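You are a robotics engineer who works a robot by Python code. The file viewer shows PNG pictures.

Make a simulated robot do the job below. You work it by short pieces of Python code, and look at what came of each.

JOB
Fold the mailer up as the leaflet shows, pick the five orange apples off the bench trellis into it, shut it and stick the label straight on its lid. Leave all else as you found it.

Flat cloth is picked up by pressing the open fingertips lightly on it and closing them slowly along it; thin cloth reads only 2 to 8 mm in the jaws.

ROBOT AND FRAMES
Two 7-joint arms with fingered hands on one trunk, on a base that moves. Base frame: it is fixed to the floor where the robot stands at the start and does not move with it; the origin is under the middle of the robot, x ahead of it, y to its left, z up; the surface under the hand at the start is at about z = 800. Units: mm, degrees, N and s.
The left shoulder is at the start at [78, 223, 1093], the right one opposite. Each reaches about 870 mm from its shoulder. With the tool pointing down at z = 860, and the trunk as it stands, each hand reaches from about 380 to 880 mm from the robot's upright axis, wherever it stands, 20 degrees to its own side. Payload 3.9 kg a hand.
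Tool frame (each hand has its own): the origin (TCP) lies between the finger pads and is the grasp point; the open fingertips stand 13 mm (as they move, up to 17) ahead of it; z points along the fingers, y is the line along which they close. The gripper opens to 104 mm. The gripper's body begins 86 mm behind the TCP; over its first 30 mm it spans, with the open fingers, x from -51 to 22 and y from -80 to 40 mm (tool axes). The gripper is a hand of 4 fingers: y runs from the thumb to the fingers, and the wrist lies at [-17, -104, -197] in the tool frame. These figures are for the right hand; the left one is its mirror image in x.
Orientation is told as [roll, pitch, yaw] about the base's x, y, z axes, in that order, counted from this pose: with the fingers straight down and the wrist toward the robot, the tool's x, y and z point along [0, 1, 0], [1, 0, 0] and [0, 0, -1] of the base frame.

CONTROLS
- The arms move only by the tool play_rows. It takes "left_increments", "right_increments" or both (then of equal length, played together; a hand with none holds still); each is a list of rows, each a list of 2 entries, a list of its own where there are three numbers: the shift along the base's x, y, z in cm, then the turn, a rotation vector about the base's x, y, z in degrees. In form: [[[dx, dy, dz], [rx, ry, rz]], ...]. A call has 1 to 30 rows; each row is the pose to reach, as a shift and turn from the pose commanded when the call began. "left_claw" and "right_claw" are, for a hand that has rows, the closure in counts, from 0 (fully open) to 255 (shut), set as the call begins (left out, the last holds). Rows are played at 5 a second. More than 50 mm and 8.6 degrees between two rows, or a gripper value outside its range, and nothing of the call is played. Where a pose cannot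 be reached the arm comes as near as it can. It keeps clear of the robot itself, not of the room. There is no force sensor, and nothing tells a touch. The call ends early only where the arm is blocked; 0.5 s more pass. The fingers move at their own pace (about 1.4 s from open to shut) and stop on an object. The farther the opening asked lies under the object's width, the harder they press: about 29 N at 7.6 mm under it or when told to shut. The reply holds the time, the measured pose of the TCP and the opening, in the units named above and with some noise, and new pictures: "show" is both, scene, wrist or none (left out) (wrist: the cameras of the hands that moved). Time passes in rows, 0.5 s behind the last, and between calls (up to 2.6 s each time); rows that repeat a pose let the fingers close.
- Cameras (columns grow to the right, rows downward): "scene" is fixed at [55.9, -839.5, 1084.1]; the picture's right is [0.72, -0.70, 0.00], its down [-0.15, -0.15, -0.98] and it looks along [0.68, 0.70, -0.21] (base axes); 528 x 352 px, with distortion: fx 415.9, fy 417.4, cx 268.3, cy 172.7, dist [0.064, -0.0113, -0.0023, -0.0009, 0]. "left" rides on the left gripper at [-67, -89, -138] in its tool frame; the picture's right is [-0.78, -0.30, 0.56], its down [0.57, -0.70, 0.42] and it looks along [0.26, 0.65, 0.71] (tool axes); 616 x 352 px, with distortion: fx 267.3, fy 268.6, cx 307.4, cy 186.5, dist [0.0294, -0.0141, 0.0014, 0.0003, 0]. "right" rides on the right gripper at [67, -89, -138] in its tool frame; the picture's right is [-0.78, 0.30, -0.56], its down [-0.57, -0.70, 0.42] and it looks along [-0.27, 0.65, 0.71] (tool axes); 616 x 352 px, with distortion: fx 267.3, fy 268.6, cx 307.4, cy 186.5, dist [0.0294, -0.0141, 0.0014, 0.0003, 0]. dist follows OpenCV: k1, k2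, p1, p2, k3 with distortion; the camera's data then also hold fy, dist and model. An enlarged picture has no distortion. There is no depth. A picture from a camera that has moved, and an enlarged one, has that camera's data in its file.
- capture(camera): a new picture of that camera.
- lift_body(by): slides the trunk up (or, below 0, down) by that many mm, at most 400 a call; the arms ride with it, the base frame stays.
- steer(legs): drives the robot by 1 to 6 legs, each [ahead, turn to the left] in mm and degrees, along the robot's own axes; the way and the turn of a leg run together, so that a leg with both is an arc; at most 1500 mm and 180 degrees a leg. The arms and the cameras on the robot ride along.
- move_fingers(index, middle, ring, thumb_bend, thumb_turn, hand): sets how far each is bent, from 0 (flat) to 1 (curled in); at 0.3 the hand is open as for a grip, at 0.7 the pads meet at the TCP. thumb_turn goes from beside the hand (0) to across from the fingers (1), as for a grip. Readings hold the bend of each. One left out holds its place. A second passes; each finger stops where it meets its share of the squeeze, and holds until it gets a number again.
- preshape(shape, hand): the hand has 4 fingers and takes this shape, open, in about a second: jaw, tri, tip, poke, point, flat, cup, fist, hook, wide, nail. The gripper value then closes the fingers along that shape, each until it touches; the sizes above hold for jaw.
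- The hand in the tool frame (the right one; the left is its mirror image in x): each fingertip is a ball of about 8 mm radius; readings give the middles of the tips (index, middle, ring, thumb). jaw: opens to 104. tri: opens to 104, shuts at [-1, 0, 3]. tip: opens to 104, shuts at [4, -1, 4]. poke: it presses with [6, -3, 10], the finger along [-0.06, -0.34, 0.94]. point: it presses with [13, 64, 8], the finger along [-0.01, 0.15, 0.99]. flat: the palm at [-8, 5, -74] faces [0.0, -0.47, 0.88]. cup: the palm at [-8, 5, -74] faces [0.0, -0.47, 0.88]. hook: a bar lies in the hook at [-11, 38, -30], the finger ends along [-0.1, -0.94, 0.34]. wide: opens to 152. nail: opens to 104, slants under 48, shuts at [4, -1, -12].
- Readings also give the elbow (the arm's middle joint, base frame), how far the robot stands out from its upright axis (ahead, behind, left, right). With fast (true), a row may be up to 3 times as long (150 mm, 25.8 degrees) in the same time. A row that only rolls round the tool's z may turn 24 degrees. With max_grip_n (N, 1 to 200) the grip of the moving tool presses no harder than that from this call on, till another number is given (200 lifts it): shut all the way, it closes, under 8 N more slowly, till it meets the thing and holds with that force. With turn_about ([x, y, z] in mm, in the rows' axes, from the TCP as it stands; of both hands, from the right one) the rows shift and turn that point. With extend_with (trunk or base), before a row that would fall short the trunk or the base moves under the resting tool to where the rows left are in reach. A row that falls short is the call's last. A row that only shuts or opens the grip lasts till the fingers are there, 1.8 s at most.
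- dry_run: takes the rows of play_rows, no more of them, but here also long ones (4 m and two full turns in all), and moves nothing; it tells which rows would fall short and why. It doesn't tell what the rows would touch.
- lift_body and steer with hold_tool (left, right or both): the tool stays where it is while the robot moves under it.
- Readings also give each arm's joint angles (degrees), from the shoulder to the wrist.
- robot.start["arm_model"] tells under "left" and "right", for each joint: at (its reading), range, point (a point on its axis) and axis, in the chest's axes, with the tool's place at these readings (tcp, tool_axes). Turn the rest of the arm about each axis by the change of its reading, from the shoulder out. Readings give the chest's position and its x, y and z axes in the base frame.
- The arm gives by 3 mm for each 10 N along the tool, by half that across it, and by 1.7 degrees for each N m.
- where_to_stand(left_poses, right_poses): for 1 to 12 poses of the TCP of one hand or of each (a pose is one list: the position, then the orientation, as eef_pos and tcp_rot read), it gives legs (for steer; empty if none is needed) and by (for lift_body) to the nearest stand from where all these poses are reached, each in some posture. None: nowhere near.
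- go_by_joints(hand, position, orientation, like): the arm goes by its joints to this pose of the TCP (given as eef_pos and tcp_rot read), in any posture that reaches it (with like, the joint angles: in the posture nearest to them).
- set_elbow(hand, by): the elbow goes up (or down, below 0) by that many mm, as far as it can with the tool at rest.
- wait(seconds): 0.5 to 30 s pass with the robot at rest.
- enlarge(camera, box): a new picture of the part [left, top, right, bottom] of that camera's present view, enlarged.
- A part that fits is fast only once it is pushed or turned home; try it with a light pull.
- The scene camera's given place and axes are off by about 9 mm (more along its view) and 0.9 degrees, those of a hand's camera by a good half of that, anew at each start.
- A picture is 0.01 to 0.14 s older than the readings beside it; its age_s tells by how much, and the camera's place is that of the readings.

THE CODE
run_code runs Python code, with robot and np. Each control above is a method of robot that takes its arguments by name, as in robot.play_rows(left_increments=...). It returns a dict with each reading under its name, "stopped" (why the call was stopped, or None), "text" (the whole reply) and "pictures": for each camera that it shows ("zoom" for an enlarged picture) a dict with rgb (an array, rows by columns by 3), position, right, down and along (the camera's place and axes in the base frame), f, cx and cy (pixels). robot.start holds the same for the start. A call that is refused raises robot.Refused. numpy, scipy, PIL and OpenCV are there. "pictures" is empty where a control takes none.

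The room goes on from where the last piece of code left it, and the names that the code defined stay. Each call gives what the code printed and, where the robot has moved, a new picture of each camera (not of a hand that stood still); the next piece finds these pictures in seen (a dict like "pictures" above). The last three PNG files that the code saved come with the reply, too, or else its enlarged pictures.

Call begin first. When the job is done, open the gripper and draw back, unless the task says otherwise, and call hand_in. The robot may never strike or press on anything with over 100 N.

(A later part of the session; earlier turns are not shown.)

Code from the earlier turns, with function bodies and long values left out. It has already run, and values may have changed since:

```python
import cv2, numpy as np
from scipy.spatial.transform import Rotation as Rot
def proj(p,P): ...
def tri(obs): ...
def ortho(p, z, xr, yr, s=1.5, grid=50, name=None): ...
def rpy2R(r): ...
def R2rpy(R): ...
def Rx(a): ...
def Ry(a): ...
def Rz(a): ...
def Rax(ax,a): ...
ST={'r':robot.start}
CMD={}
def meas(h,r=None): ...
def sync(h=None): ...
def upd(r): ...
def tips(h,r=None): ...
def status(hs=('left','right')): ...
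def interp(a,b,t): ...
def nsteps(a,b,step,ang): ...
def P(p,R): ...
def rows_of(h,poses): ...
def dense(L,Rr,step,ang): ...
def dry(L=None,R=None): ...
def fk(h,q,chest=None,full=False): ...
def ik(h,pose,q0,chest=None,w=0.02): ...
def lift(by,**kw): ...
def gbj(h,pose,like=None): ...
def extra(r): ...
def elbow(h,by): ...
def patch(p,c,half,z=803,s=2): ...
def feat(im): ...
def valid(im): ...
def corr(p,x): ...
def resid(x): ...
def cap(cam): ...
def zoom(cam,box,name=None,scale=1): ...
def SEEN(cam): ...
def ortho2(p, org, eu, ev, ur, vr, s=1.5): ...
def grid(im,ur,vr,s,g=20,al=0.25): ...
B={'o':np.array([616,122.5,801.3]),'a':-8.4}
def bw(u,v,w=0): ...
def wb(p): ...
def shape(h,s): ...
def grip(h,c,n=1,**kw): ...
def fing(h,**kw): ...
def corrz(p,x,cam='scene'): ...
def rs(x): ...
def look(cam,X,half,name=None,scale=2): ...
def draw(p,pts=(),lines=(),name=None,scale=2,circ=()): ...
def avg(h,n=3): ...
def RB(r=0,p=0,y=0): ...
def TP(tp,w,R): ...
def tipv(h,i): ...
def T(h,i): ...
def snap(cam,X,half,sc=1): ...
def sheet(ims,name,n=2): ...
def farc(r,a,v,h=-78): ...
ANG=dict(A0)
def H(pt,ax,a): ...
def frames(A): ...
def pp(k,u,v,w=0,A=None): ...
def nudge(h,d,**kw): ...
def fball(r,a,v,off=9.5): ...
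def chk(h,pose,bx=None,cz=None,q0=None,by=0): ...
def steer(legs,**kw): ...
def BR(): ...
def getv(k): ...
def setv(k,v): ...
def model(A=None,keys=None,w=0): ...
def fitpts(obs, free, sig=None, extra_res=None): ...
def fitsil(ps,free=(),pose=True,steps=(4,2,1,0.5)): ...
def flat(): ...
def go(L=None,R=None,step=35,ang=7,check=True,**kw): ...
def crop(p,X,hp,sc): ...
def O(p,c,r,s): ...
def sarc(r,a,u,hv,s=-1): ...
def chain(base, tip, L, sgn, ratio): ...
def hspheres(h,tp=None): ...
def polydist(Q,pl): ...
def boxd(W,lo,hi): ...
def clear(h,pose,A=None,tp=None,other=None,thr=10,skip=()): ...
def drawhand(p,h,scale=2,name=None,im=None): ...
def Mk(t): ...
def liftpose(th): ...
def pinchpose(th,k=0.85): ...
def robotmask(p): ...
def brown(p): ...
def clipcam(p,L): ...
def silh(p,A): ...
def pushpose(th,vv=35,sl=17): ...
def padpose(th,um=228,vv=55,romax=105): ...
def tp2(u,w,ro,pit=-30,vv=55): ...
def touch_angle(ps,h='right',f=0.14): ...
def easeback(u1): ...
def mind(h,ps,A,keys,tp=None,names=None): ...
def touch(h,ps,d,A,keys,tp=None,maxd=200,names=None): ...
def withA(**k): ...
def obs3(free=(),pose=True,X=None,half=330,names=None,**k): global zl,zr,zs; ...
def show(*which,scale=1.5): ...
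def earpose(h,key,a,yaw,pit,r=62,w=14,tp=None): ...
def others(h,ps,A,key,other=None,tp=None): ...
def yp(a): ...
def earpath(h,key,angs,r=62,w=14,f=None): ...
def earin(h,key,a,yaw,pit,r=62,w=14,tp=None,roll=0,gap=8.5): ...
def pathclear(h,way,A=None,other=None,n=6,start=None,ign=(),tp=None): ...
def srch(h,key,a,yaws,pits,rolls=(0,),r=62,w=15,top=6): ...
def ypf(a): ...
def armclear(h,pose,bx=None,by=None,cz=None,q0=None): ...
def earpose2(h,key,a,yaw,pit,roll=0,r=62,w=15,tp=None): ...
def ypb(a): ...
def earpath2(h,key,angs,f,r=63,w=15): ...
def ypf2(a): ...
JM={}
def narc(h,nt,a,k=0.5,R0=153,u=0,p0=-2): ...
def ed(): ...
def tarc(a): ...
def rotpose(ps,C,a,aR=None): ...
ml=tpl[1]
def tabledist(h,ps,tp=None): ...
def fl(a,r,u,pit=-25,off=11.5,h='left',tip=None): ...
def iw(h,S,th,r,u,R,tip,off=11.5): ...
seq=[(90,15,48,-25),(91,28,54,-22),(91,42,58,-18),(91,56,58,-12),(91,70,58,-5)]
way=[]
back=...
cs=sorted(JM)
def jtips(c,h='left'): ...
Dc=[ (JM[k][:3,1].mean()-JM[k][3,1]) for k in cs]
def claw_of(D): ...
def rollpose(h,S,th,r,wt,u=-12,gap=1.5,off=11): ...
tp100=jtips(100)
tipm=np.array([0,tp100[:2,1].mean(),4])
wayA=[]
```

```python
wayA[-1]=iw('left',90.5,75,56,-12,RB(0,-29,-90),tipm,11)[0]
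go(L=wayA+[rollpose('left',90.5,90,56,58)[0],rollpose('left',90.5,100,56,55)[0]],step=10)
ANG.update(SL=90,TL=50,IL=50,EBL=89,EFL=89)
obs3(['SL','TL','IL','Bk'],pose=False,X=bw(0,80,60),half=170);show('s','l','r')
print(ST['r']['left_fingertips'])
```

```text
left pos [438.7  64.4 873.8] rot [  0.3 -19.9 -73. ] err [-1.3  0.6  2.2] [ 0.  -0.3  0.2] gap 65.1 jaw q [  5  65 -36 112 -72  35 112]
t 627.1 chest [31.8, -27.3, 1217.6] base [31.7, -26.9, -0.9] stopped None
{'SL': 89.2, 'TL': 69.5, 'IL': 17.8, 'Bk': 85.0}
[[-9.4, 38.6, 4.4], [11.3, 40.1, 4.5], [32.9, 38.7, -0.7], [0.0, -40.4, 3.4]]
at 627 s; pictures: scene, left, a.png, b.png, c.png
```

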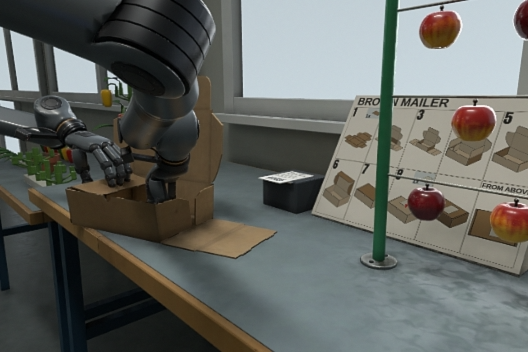

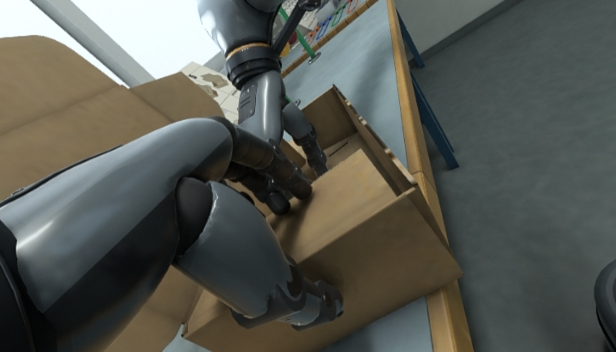

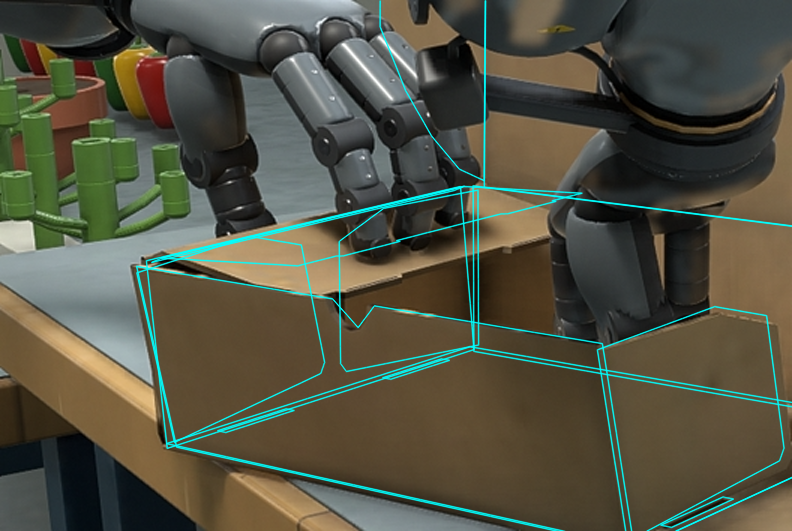

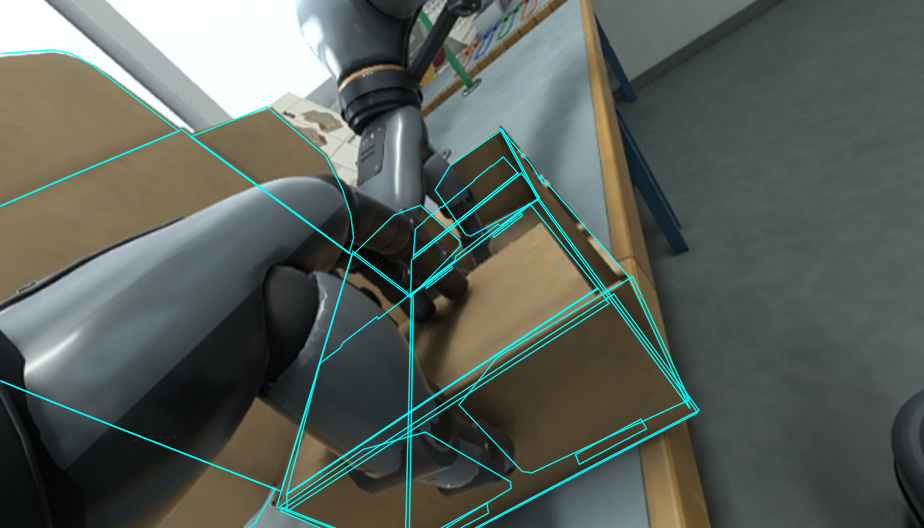

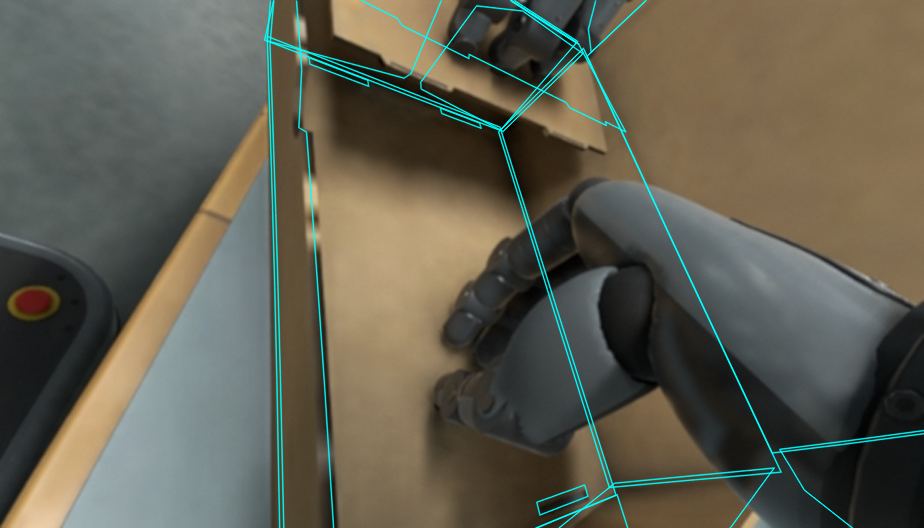

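```python
def rollstep(h,th,wt,r=56,gap=1.5,u=-12):
    ps_,c,A,D,pit=rollpose(h,90.5,th,r,wt,gap=gap,u=u)
    go(**{('L' if h=='left' else 'R'):ps_},step=8,quiet=True)
    a={h+'_increments':[[[0,0,0],[0,0,0]]],h+'_claw':c};r_=upd(robot.play_rows(**a))
    p,R=meas(h)
    print(th,c,'want D',round(D,1),'tips',np.array(r_[h+'_fingertips'])[:,1],'err',(BR().T@(p-CMD[h][0])).round(1),'holder',(BR().T@(meas('right' if h=='left' else 'left')[0]-CMD['right' if h=='left' else 'left'][0])).round(1))
    ANG.update(A)
for th,wt in [(110,52),(120,48),(130,43),(140,38),(150,33)]: rollstep('left',th,wt)
obs3(pose=False,X=bw(0,80,60),half=170);show('s','l','r')
```

```text
110 111 want D 75.3 tips [ 36.5  37.4  32.3 -33.9] err [-1.6  1.6  1.8] holder [1.  1.6 5.1]
120 120 want D 71.6 tips [ 36.5  36.   34.9 -35.8] err [-1.5 -0.7  0.9] holder [1.  1.4 5.1]
130 133 want D 67.0 tips [ 33.3  32.4  33.1 -34.2] err [-2.   0.3  2.3] holder [0.9 1.3 5. ]
140 147 want D 61.1 tips [ 30.7  29.9  29.5 -31. ] err [-2.3  1.4  2.3] holder [1.1 1.5 4.8]
150 165 want D 54.1 tips [ 26.5  25.9  25.3 -23.4] err [-2.6  0.4  2.4] holder [1.  1.4 5.1]
at 635 s; pictures: scene, left, a.png, b.png, c.png
```

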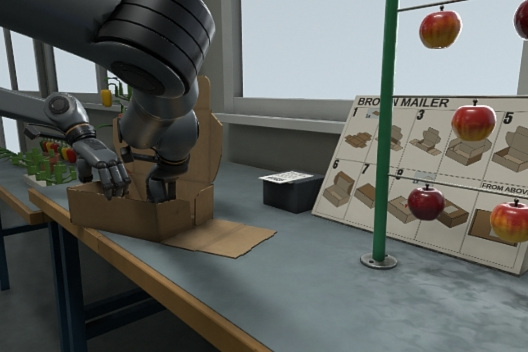

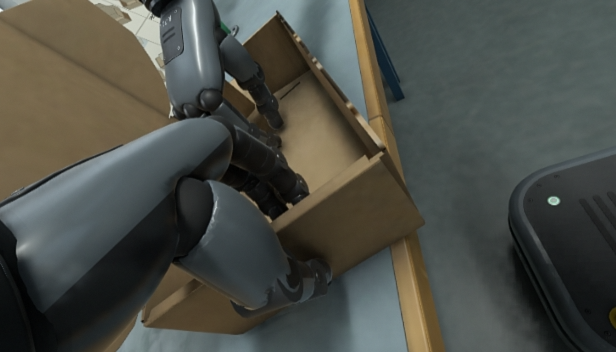

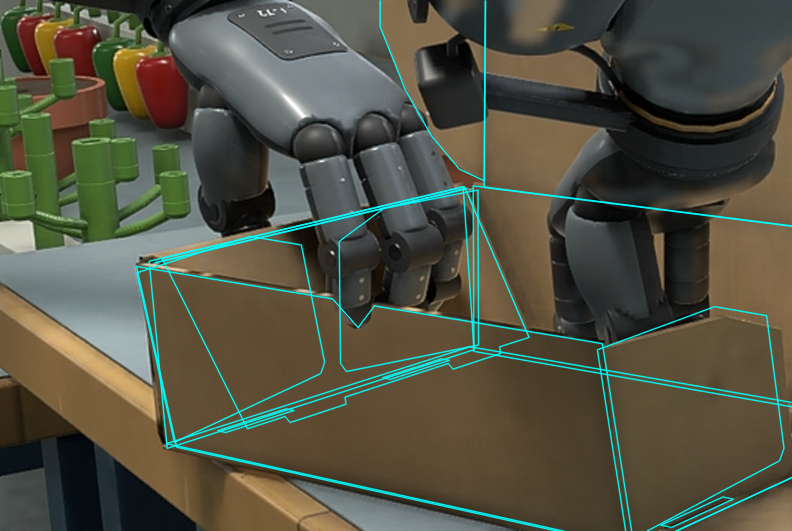

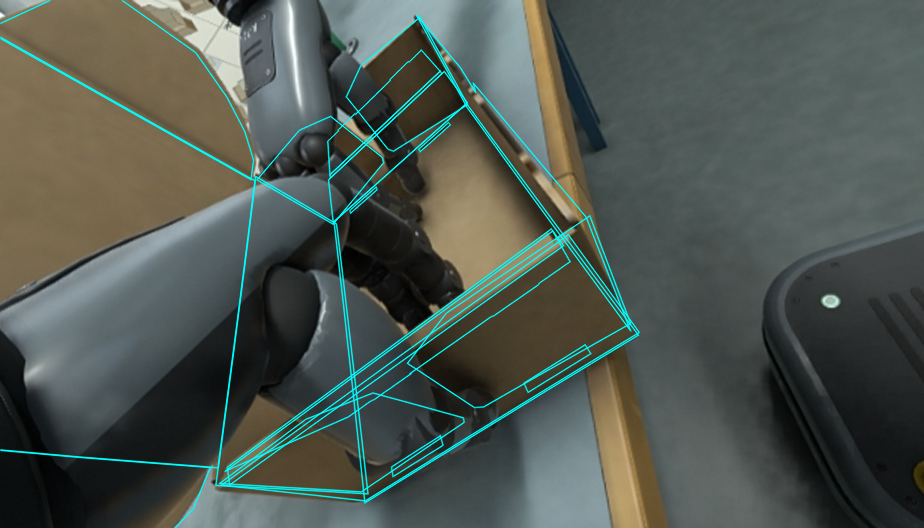

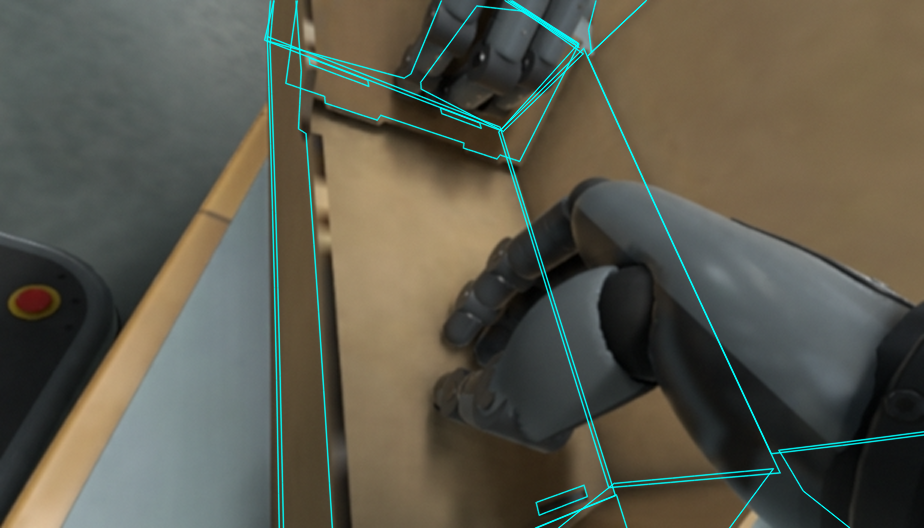

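```python
ANG['F']=88
ims=[]
for th,wt in [(158,29),(166,26),(173,24),(180,22)]:
    rollstep('left',th,wt,gap=0.5)
    ims.append(draw(look('right',bw(0,115,5),110),scale=1))
grip('left',255,3)
ims.append(draw(look('right',bw(0,115,5),110),scale=1))
ims.append(draw(look('left',bw(0,125,40),130),scale=1))
sheet(ims,'a.png')
status()
```

```text
158 182 want D 46.7 tips [ 19.7  21.   21.  -17.7] err [-2.1  3.3  0.2] holder [1.1 1.9 5. ]
166 198 want D 39.7 tips [ 20.4  20.9  20.3 -17.6] err [-1.5  0.9  2. ] holder [0.9 1.4 4.9]
173 213 want D 33.2 tips [ 18.3  18.7  18.4 -14.4] err [-1.7  0.2  3.4] holder [0.9 1.5 5.2]
180 227 want D 26.5 tips [15.  16.2 15.4 -9.9] err [-2.8  0.3  4. ] holder [0.8 1.4 5.1]
left 255 [[-7.7, 12.4, 2.4], [10.8, 12.6, 1.8], [30.6, 13.8, 0.2], [0.5, -8.4, 0.0]] [0.68, 0.68, 0.67, 0.66, 1.0] 12.2 {}
left pos [431.2  85.3 828.5] rot [  0.    0.5 -73.2] err [-2.6  0.9  3. ] [ 0.   0.  -0.1] gap 12.2 jaw q [ 22  67 -49 111 -96  44 140]
right pos [491.8 -82.3 816.6] rot [-0.3  0.1 71.9] err [0.4 1.8 5.1] [-0.2 -0.3 -0.2] gap 11.9 jaw q [ 47  60 -78 118  61 -36  -1]
t 643.4 chest [29.7, -25.8, 1218.3] base [31.7, -26.9, -0.9] stopped None
at 643 s; pictures: scene, left, a.png
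```

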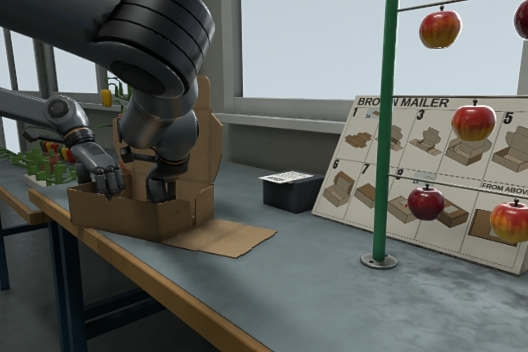

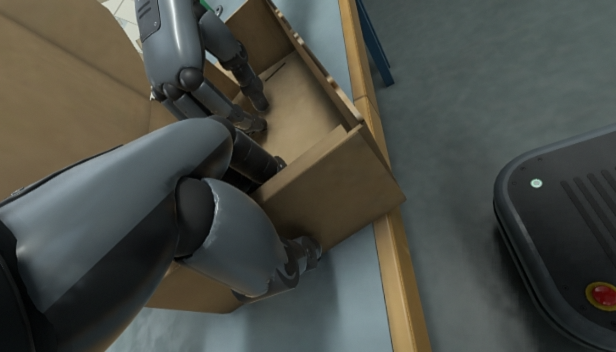

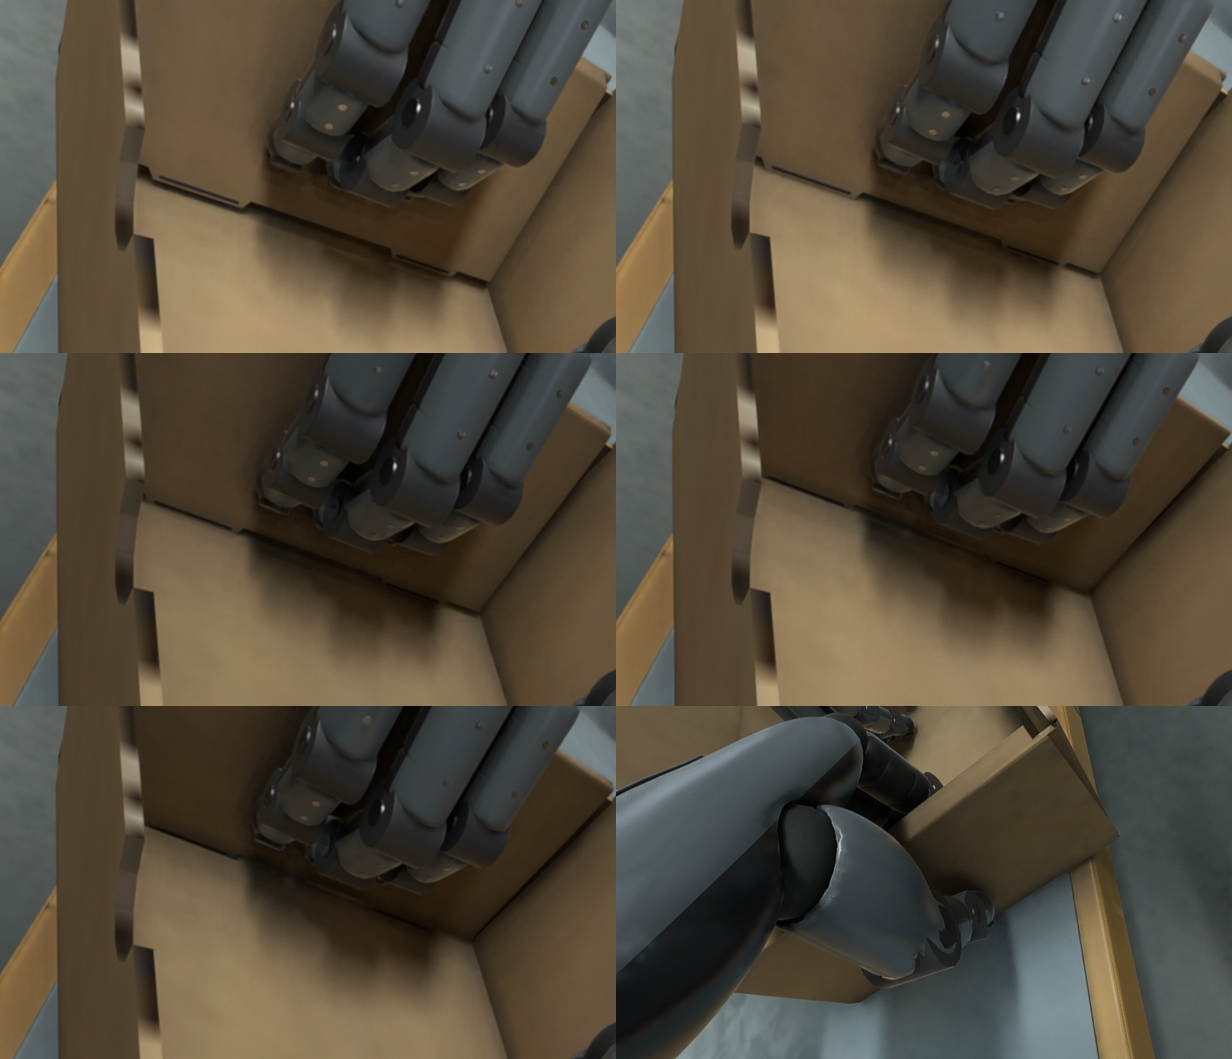

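```python
grip('left',170,2)
ims=[draw(look('right',bw(0,115,5),110),scale=1)]
go(L=P(bw(-12,122,120),RB(0,0,-90)),step=20)
go(L=P(bw(-20,200,150),RB(0,-10,-85)),step=30)
ANG.update(SL=90,TL=90,IL=90,F=88,Bk=88,EBL=90,EFL=90)
z=look('right',bw(0,115,25),110);ims.append(draw(z,lines=model(),scale=1))
ims.append(draw(look('right',bw(-43,119,0),35),scale=1));ims.append(draw(look('right',bw(43,119,0),35),scale=1))
sheet(ims,'c.png')
obs3(['F','Bk','Lid','SL'],pose=True,X=bw(0,40,90),half=250);show('s','l')
```

```text
left 170 [[-8.7, 25.0, 3.2], [10.9, 24.8, 4.3], [31.6, 25.7, 1.2], [0.4, -25.9, 2.6]] [0.57, 0.57, 0.57, 0.56, 1.0] 34.8 {}
left pos [433.3  85.9 921.5] rot [  0.1   0.  -73.2] err [-0.6  2.   0. ] [ 0.  -0.1 -0.1] gap 34.8 jaw q [ 26  75 -41 120 -89  50 146]
t 646.5 chest [31.2, -26.2, 1216.2] base [31.6, -26.9, -0.9] stopped None
left pos [401.6 156.1 950.4] rot [ -0.1 -10.2 -68.1] err [-2.  -0.1 -1.1] [-0.2  0.  -0. ] gap 34.7 jaw q [-16  98 -14 127 -49  29 108]
t 647.7 chest [30.5, -24.8, 1221.8] base [31.7, -26.9, -0.9] stopped None
{'x': 482.4, 'y': -33.8, 'a': 16.9, 'F': 88.8, 'Bk': 92.5, 'Lid': -9.8, 'SL': 84.0}
at 648 s; pictures: scene, left, c.png, a.png, b.png
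```

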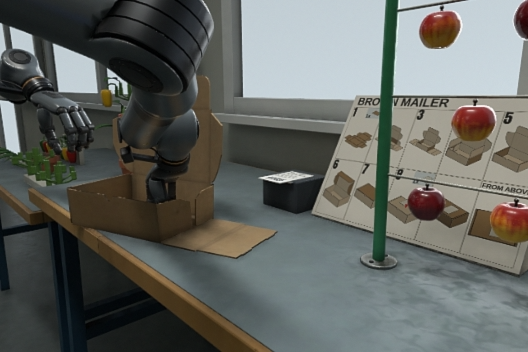

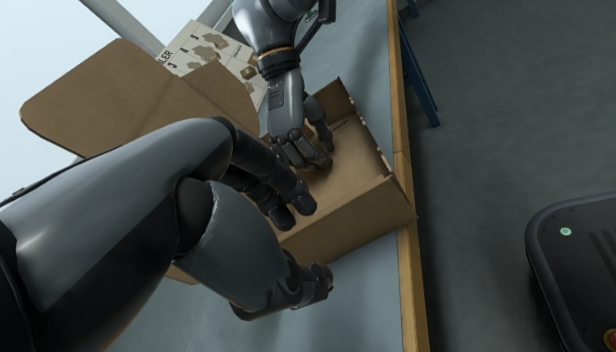

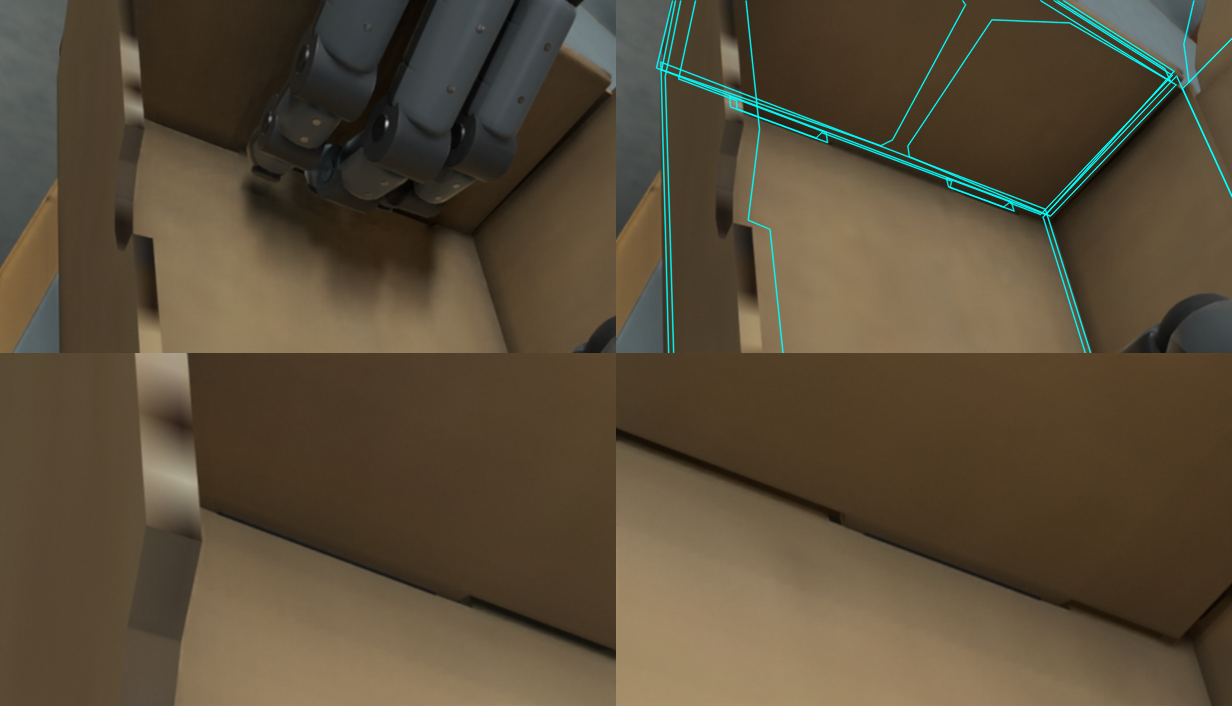

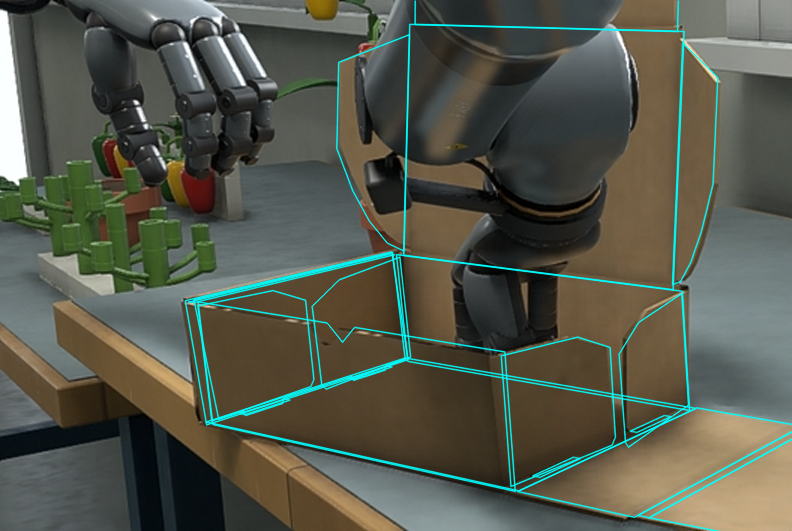

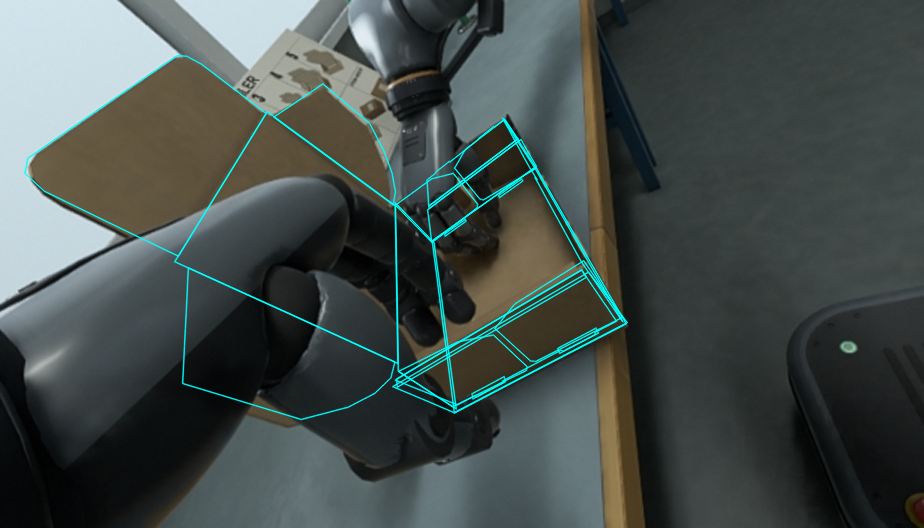

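```python
ANG.update(Bk=85.5,Lid=-0.8,F=86.5,SL=86,TL=92,IL=94);B['o'][:2]=[481.5,-30.8]
go(L=P(bw(0,240,170),RB(0,-10,-80)),R=[P(bw(-15,-55,60),RB(0,0,55)),P(bw(-15,-70,125),RB(0,-5,55)),P(bw(-30,-215,150),RB(0,-10,45))],step=30)
grip('left',225,2)
print(chk('left',CMD['left'],q0=[-10,30,10,110,85,-90,-70]))
gbj('left',CMD['left'],like=ik('left',CMD['left'],[-10,30,10,110,85,-90,-70])[0])
obs3(['F','Bk','Lid','DR','EBR','EFR'],pose=True);show('s','l','r')
```

```text
left pos [410.7 198.1 969.7] rot [ -0.2  -9.9 -63.2] err [-1.  -0.7 -1.8] [ 0.   0.2 -0.1] gap 34.7 jaw q [-43  94  16 125 -49  35 110]
right pos [ 513.8 -245.8  952.9] rot [  0.  -10.   61.8] err [-1.5 -0.6  1.4] [ 0.  -0.  -0.1] gap 12.0 jaw q [ 46  96 -60 127 116 -29 -37]
t 650.9 chest [32.1, -25.8, 1220.7] base [31.7, -26.9, -0.9] stopped None
left 225 [[-8.2, 13.6, 4.7], [11.1, 13.9, 3.6], [30.3, 13.8, 0.2], [0.1, -14.1, 3.1]] [0.66, 0.65, 0.65, 0.65, 1.0] 12.3 {}
q [-40.  86.  26. 143. 106. -40. -35.] e 0 0 elbow [  58.  484. 1224.] wrist [ 365.  329. 1147.]
left pos [411.7 197.9 971.8] rot [  0.  -10.2 -63.2] err [-0.  -0.9  0.3] [-0.2 -0.1 -0.1] gap 11.8 jaw q [-39  86  24 143 106 -40 -36]
t 656.0 chest [32.7, -26.2, 1224.4] base [31.6, -26.9, -0.9] stopped None
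{'x': 482.0, 'y': -31.3, 'a': 16.9, 'F': 85.0, 'Bk': 85.5, 'Lid': 0.7, 'DR': 37.8, 'EBR': 88.8, 'EFR': 87.0}
at 656 s; pictures: scene, right, left, a.png, b.png, c.png
```

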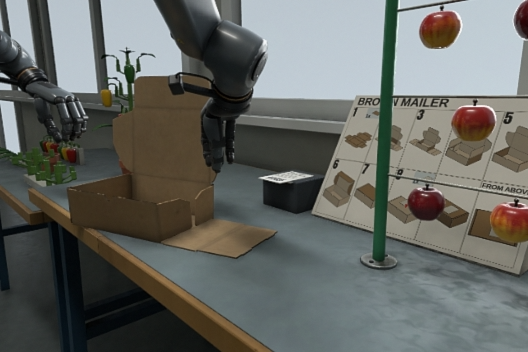

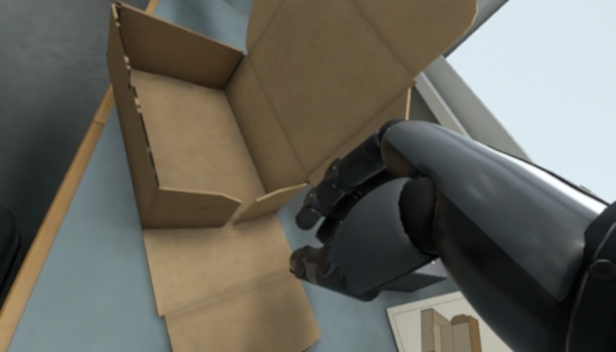

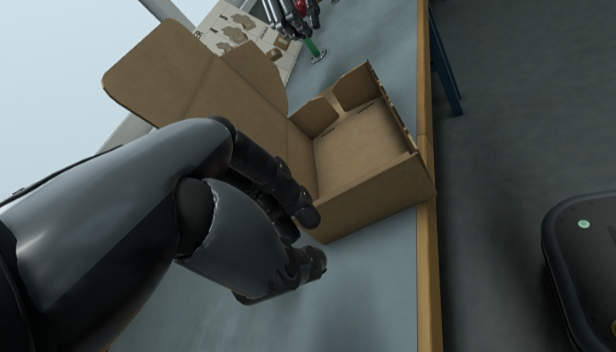

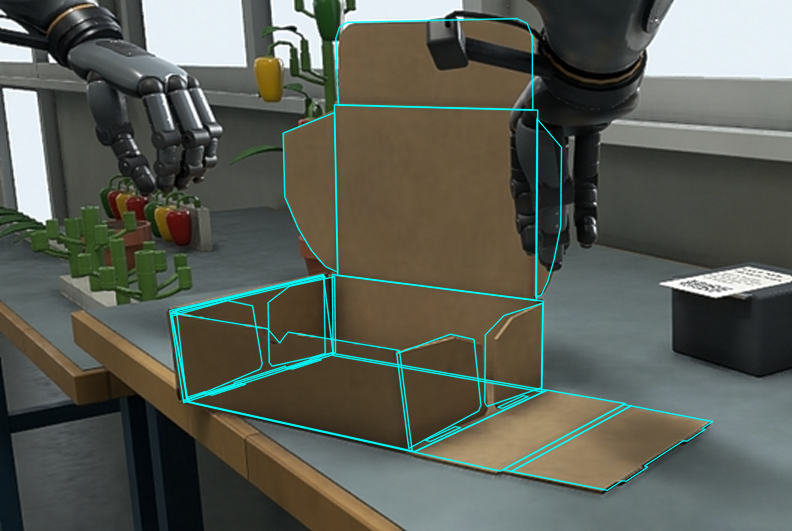

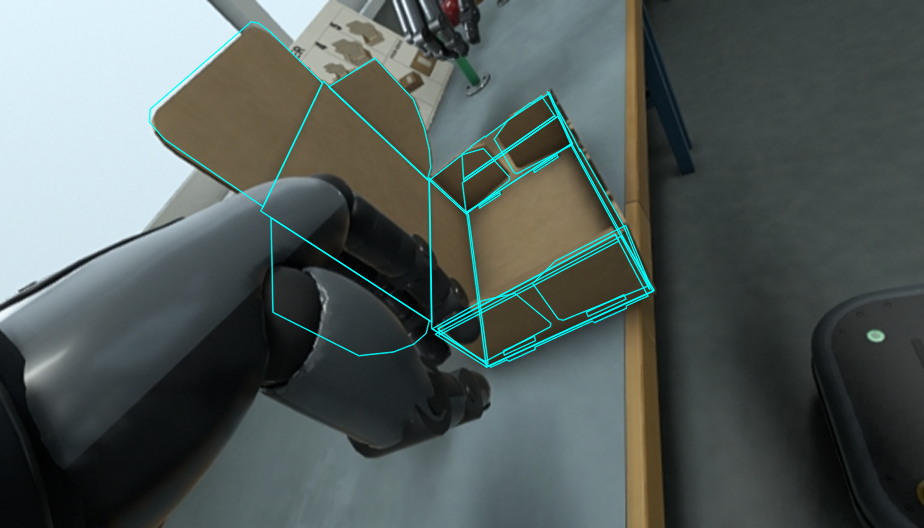

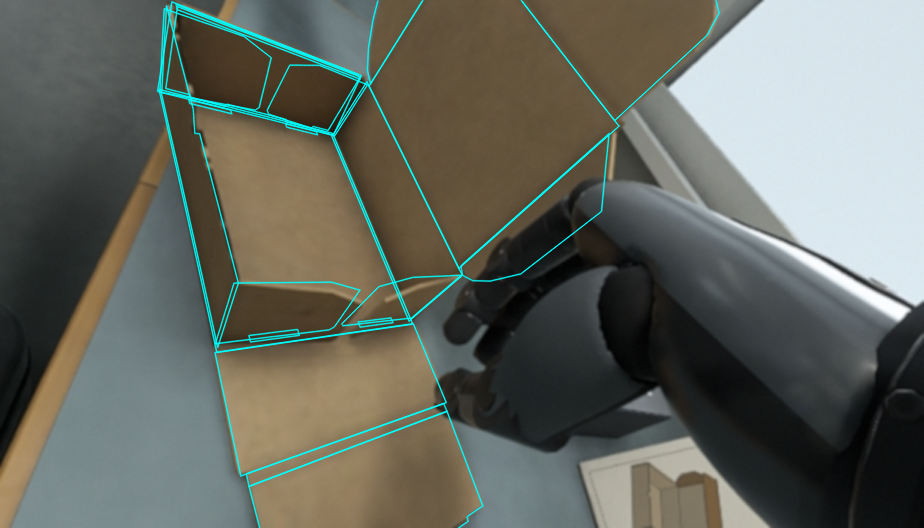

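```python
ANG.update(EBR=82,EFR=82,Lid=0,F=85.5)
wl=[P(bw(0,140,140),RB(0,-5,-75)),P(bw(-5,50,125),RB(0,0,-75)),P(bw(-5,48,50),RB(0,0,-75)),P(bw(-5,48,12.5),RB(0,0,-75))]
pathclear('left',wl)
Rq=RB(0,0,45)
p1=P(bw(112,-250,11.5),Rq)
print(clear('right',p1,thr=25),chk('right',p1),armclear('right',p1))
pc,n=touch('right',p1,[-1,0,0],ANG,['IR']);print(wb(pc[0]),n)
wr=[P(bw(60,-255,110),Rq),P(bw(114,-252,60),Rq),p1]
pathclear('right',wr);print([armclear('right',x) for x in wr])
go(L=wl[:3],step=30);go(L=wl[3],step=12)
go(R=wr,step=25)
```

```text
-> [  0. 140. 140.] {}
  -> [ -5.  50. 125.] {}
  -> [-5. 48. 50.] {}
  -> [-5. 48. 12.] {'floor:indextip': -1, 'floor:middletip': 0, 'floor:ringtip': 3, 'floor:thumbtip': 0, 'table:indextip': 2, 'table:middletip': 3, 'table:thumbtip': 3, 'floor:index': 12, 'floor:middle': 12, 'table:ringtip': 6}
{'IR:thumb': 19, 'IR:thumbtip': 17, 'table:index': 13, 'table:indextip': 2, 'table:middle': 13, 'table:middletip': 2, 'table:ring': 15, 'table:ringtip': 5, 'table:thumb': 18, 'table:thumbtip': 3, 'label:palm': 19, 'label:middle': 22, 'label:ring': 7} q [ 55.  55. -71.  78. 105. -40. -44.] e 0 0 elbow [ 321. -438. 1153.] wrist [ 627. -338. 1010.] (np.float64(95.00473370731189), np.float64(0.011506411077236833))
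[  77.8 -250.    11.5] indextip
  -> [  60. -255.  110.] {}
  -> [ 114. -252.   60.] {'label:ring': 5}
  -> [ 112. -250.   12.] {'label:ring': -2, 'table:indextip': 2, 'table:middletip': 2, 'table:ringtip': 5, 'table:thumbtip': 3}
[(np.float64(92.11877482935759), np.float64(0.004772216165197617)), (np.float64(92.20970258843175), np.float64(0.009478574876227795)), (np.float64(95.00473370731189), np.float64(0.011506411077236833))]
Traceback (most recent call last):
  File "code152", line 10, in <module>
    go(L=wl[:3],step=30);go(L=wl[3],step=12)
    ~~^^^^^^^^^^^^^^^^^^
  File "code42", line 10, in go
    raise RuntimeError('DRY: '+' | '.join(l[:330] for l in t.split('\n') if 'fall short' in l))
RuntimeError: DRY: left hand would fall short: row 7, 8, 9, 10, 11 (row 7: joint 1, 2 at its end (1 is at the shoulder); short by 9.0 mm and 0.0 degrees; another posture of the arm reaches the last pose; with extend_with the robot looks for a place from which the rows are in reach)
at 656 s; pictures: scene
```

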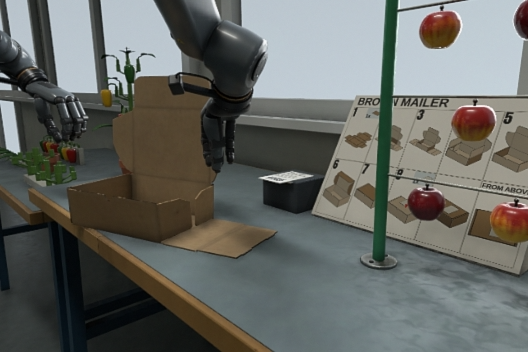

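```python
elbow('left',-260)
Rq=RB(0,0,55)
p1=P(bw(97,-272,11.5),Rq)
print(clear('right',p1,thr=40),chk('right',p1),armclear('right',p1))
pc,n=touch('right',p1,[-1,0,0],ANG,['IR']);print(wb(pc[0]),n)
wr=[P(bw(50,-270,100),Rq),P(bw(95,-275,45),Rq),p1]
pathclear('right',wr);print([armclear('right',x) for x in wr])
go(L=wl[:3],step=30);go(L=wl[3],step=12)
```

```text
{'left hand out of reach, approached as far as the arm can': 'row 1'} [45.4, 475.1, 1169.8] [-31.8, 75.5, 19.4, 143.6, 98.5, -49.5, -33.1]
{'TR:index': 37, 'TR:indextip': 38, 'IR:index': 26, 'IR:indextip': 14, 'IR:middletip': 29, 'IR:thumb': 17, 'IR:thumbtip': 6, 'table:index': 13, 'table:indextip': 2, 'table:middle': 13, 'table:middletip': 2, 'table:ring': 15, 'table:ringtip': 5, 'table:thumb': 18, 'table:thumbtip': 3, 'label:palm': 37, 'label:middle': 39, 'label:ring': 27} q [ 53.  54. -66.  72. 112. -51. -62.] e 0 0 elbow [ 320. -437. 1146.] wrist [ 637. -368. 1010.] (np.float64(66.5372571290684), np.float64(0.015939012489449334))
[  79.7 -272.    11.5] indextip
  -> [  50. -270.  100.] {}
  -> [  95. -275.   45.] {}
  -> [  97. -272.   12.] {'IR:thumbtip': 6, 'table:indextip': 2, 'table:middletip': 2, 'table:ringtip': 5, 'table:thumbtip': 3}
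[(np.float64(67.12276734061021), np.float64(0.007131161958107247)), (np.float64(62.862649468624426), np.float64(0.013483090832174329)), (np.float64(66.5372571290684), np.float64(0.015939012489449334))]
Traceback (most recent call last):
  File "code153", line 8, in <module>
    go(L=wl[:3],step=30);go(L=wl[3],step=12)
    ~~^^^^^^^^^^^^^^^^^^
  File "code42", line 10, in go
    raise RuntimeError('DRY: '+' | '.join(l[:330] for l in t.split('\n') if 'fall short' in l))
RuntimeError: DRY: left hand would fall short: row 7, 8, 9, 10, 11 (row 7: joint 1, 2 at its end (1 is at the shoulder); short by 9.0 mm and 0.0 degrees; another posture of the arm reaches the last pose; with extend_with the robot looks for a place from which the rows are in reach)
at 657 s; pictures: scene
```

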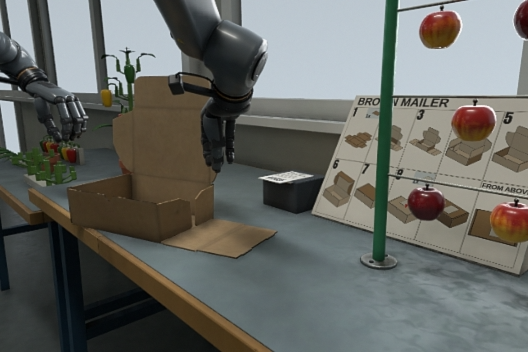

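```python
go(L=P([490,300,925],[0,-5,-60]))
elbow('left',-220)
go(L=wl[:3],step=30);go(L=wl[3],step=12)
go(R=wr,step=25)
```

```text
left pos [491.7 300.1 924. ] rot [ -0.3  -5.1 -60. ] err [ 1.7  0.1 -1. ] [-0.2  0.2 -0. ] gap 11.8 jaw q [-12  79   3 119 105 -55 -45]
t 658.2 chest [33.1, -25.9, 1221.0] base [31.6, -26.9, -0.9] stopped None
{} [172.7, 266.8, 949.2] [7.3, 11.7, 27.2, 119.0, 55.1, -112.9, -54.4]
left pos [466.   13.5 853.8] rot [  0.1   0.1 -58.1] err [2.7 0.3 2.3] [ 0.1 -0.  -0. ] gap 11.8 jaw q [  0  16 -31 125  26 -80 -18]
t 663.5 chest [32.8, -26.2, 1222.9] base [31.7, -26.9, -0.9] stopped None
left pos [463.1  11.9 816.4] rot [  0.3  -0.1 -58.1] err [-0.2 -1.3  2.4] [ 0.1 -0.3  0. ] gap 11.9 jaw q [ -3  16 -32 121  25 -74 -20]
t 664.8 chest [30.6, -27.2, 1222.1] base [31.6, -26.9, -0.9] stopped None
right pos [ 653.7 -264.4  812.9] rot [ 0.   0.  71.7] err [-0.2 -1.  -0.1] [ 0.   0.  -0.2] gap 12.0 jaw q [ 52  54 -63  72 110 -52 -61]
t 667.3 chest [31.0, -27.3, 1222.3] base [31.7, -26.9, -0.9] stopped None
at 667 s; pictures: scene, right, left
```

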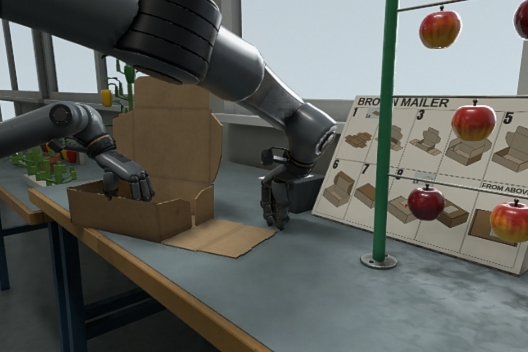

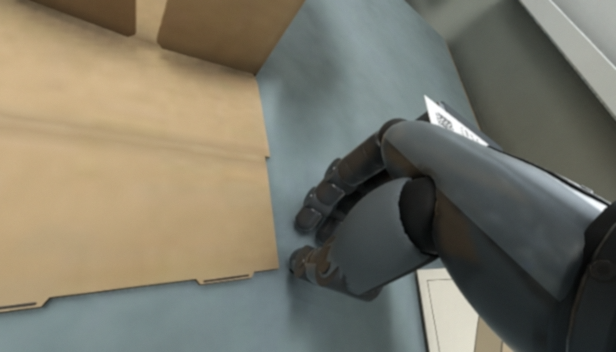

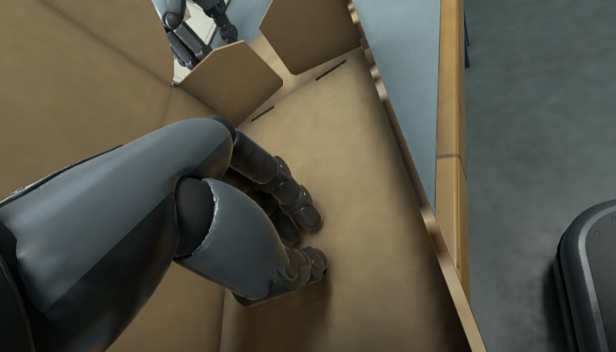

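```python
p1=P(bw(92,-252,11.5),Rq);print(clear('right',p1,thr=25))
pc,n=touch('right',p1,[-1,0,0],ANG,['IR']);print(wb(pc[0]),n)
C=CMD['left'][0].copy();hl=CMD['left']
aa=[0,-2,-5,-9,-13,-17,-21,-25,-29,-33]
go(R=p1,step=10,quiet=True)
go(R=[rotpose(pc,C,a,a*0.7) for a in aa],L=[rotpose(hl,C,a,a*0.65) for a in aa],step=10)
M=Rot.from_euler('z',-33,degrees=True).as_matrix()
B['o']=C+M@(B['o']-C);B['a']+=-33
nudge('right',[12,-15,70],quiet=True);nudge('left',[0,0,-2],quiet=True)
obs3([],pose=True);show('s','l','r')
```

```text
{'SR:index': 24, 'SR:indextip': 24, 'TR:index': 23, 'TR:indextip': 21, 'IR:index': 21, 'IR:indextip': 9, 'IR:middletip': 23, 'IR:thumb': 16, 'IR:thumbtip': 2, 'table:index': 13, 'table:indextip': 2, 'table:middle': 13, 'table:middletip': 2, 'table:ring': 15, 'table:ringtip': 5, 'table:thumb': 18, 'table:thumbtip': 3}
[  80.6 -252.    11.5] indextip
left pos [462.   13.2 817. ] rot [ -0.1   0.2 -79.5] err [-1.3  0.   3. ] [0.2 0.1 0.1] gap 11.9 jaw q [  5  21 -30 117  45 -80 -38]
right pos [ 462.2 -297.5  812.6] rot [-0.2  0.1 49. ] err [-0.1  1.3 -0.4] [-0.2 -0.1  0.2] gap 12.7 jaw q [ 29  92 -72 126  62 -17   3]
t 674.2 chest [31.4, -26.5, 1222.8] base [31.6, -26.9, -0.9] stopped None
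{'x': 445.3, 'y': -26.3, 'a': -16.0}
at 676 s; pictures: scene, right, left, a.png, b.png, c.png
```

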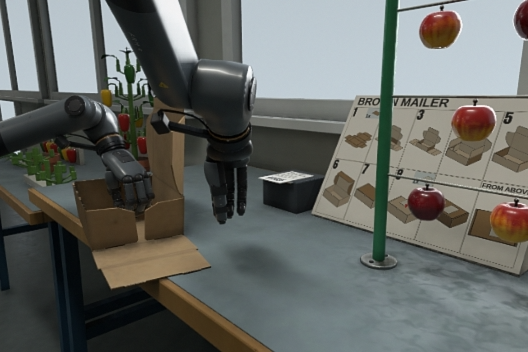

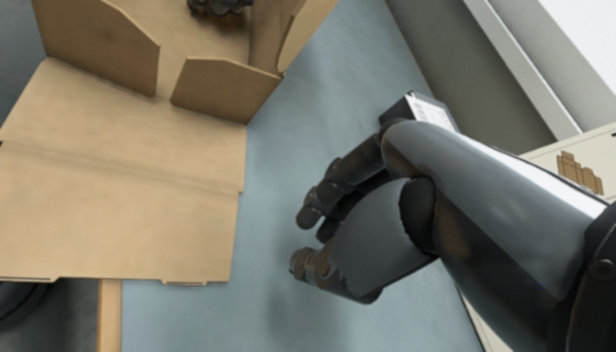

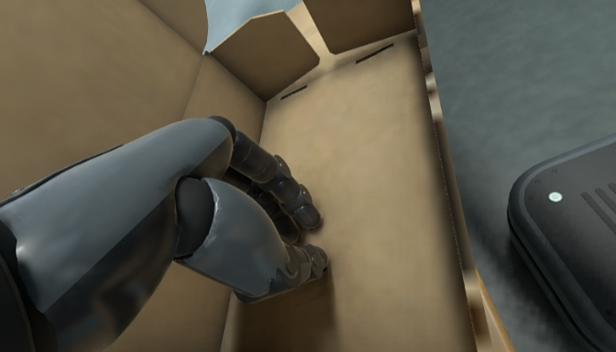

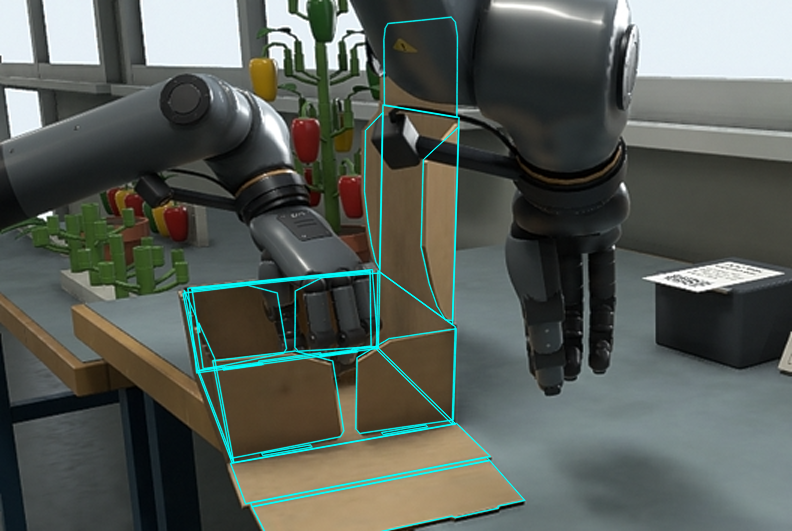

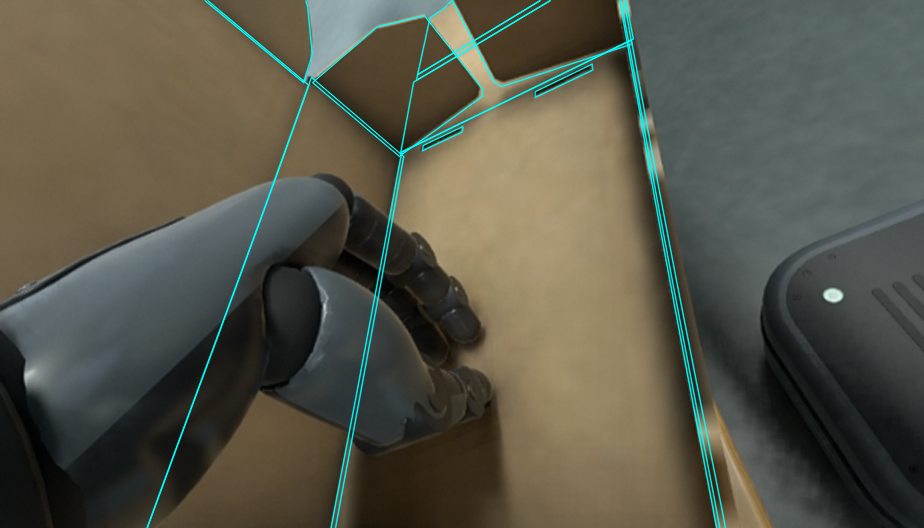

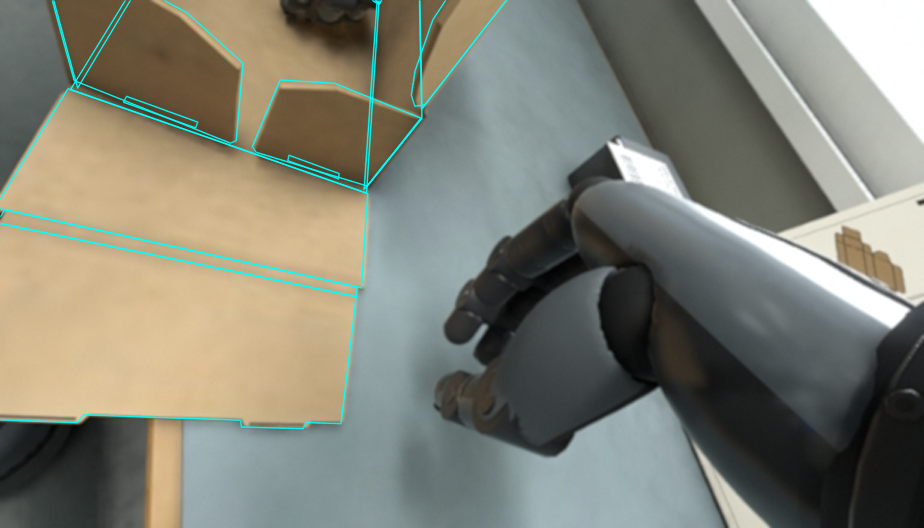

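```python
for yaw,pit in [(80,-40),(65,-40),(50,-30),(65,-25)]:
    Rp=RB(0,pit,yaw)
    p0=P(bw(-25,-165,165),Rp)
    pc,n=touch('right',p0,[1,0,0],ANG,['DR','Lid']);A2=withA(DR=-8,Lid=-5)
    p2,n2=touch('right',p0,[1,0,0],A2,['DR','Lid'])
    print(yaw,pit,wb(pc[0]).round(),n,wb(p2[0]).round(),n2,clear('right',pc,thr=12,other=CMD['left']),clear('right',p2,A2,thr=12))
    print('   ',chk('right',p0),'\n   ',chk('right',p2),armclear('right',p2))
```

```text
80 -40 [  15. -165.  165.] ringtip [  66. -165.  165.] ring {'DR:ring': 1, 'DR:ringtip': 0} {'DR:ring': 0, 'DR:ringtip': 0}
    q [-39.  67.  12. 143. 132. -33. -76.] e 0 0 elbow [  -8. -511. 1142.] wrist [ 301. -371. 1050.] 
    q [-17.  62.   3. 129. 124. -41. -66.] e 0 0 elbow [  56. -506. 1090.] wrist [ 388. -396. 1050.] (np.float64(210.19831136381066), np.float64(0.017719643482982723))
65 -40 [   9. -165.  165.] ring [  66. -165.  165.] ring {'DR:ring': 0, 'DR:ringtip': 1} {'DR:ring': 0, 'DR:ringtip': 2}
    q [ -47.   78.   14.  143.  163.  -14. -103.] e 11 2 elbow [   3. -526. 1197.] wrist [ 263. -355. 1038.] 
    q [-28.  66.   2. 140. 105. -19. -49.] e 0 0 elbow [  24. -510. 1114.] wrist [ 341. -370. 1050.] (np.float64(264.55341797039387), np.float64(0.026821868690934933))
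50 -30 [   4. -165.  165.] ring [  63. -165.  165.] ring {'DR:ring': 0, 'DR:ringtip': 3} {'DR:ring': 0, 'DR:ringtip': 3}
    q [-42.  85.   8. 143. 163.   1. -95.] e 51 8 elbow [  33. -534. 1215.] wrist [ 267. -347. 1036.] 
    q [-11. 103. -13. 143. 163.  14. -77.] e 10 2 elbow [ 114. -536. 1275.] wrist [ 320. -336. 1076.] (np.float64(297.87094150332894), np.float64(10.141095661773779))
65 -25 [   9. -165.  165.] ringtip [  61. -165.  165.] ring {'DR:ring': 1, 'DR:ringtip': 0} {'DR:ring': 0, 'DR:ringtip': 3}
    q [-65. 107.  41. 143. 163.  -2. -80.] e 25 4 elbow [ 101. -527. 1307.] wrist [ 303. -343. 1091.] 
    q [  97.  107. -122.  143.  147.    2.  -66.] e 0 0 elbow [ 145. -524. 1319.] wrist [ 355. -347. 1100.] (np.float64(261.90828072454315), np.float64(0.11195741437073954))
at 676 s; pictures: none, as the robot has not moved
```

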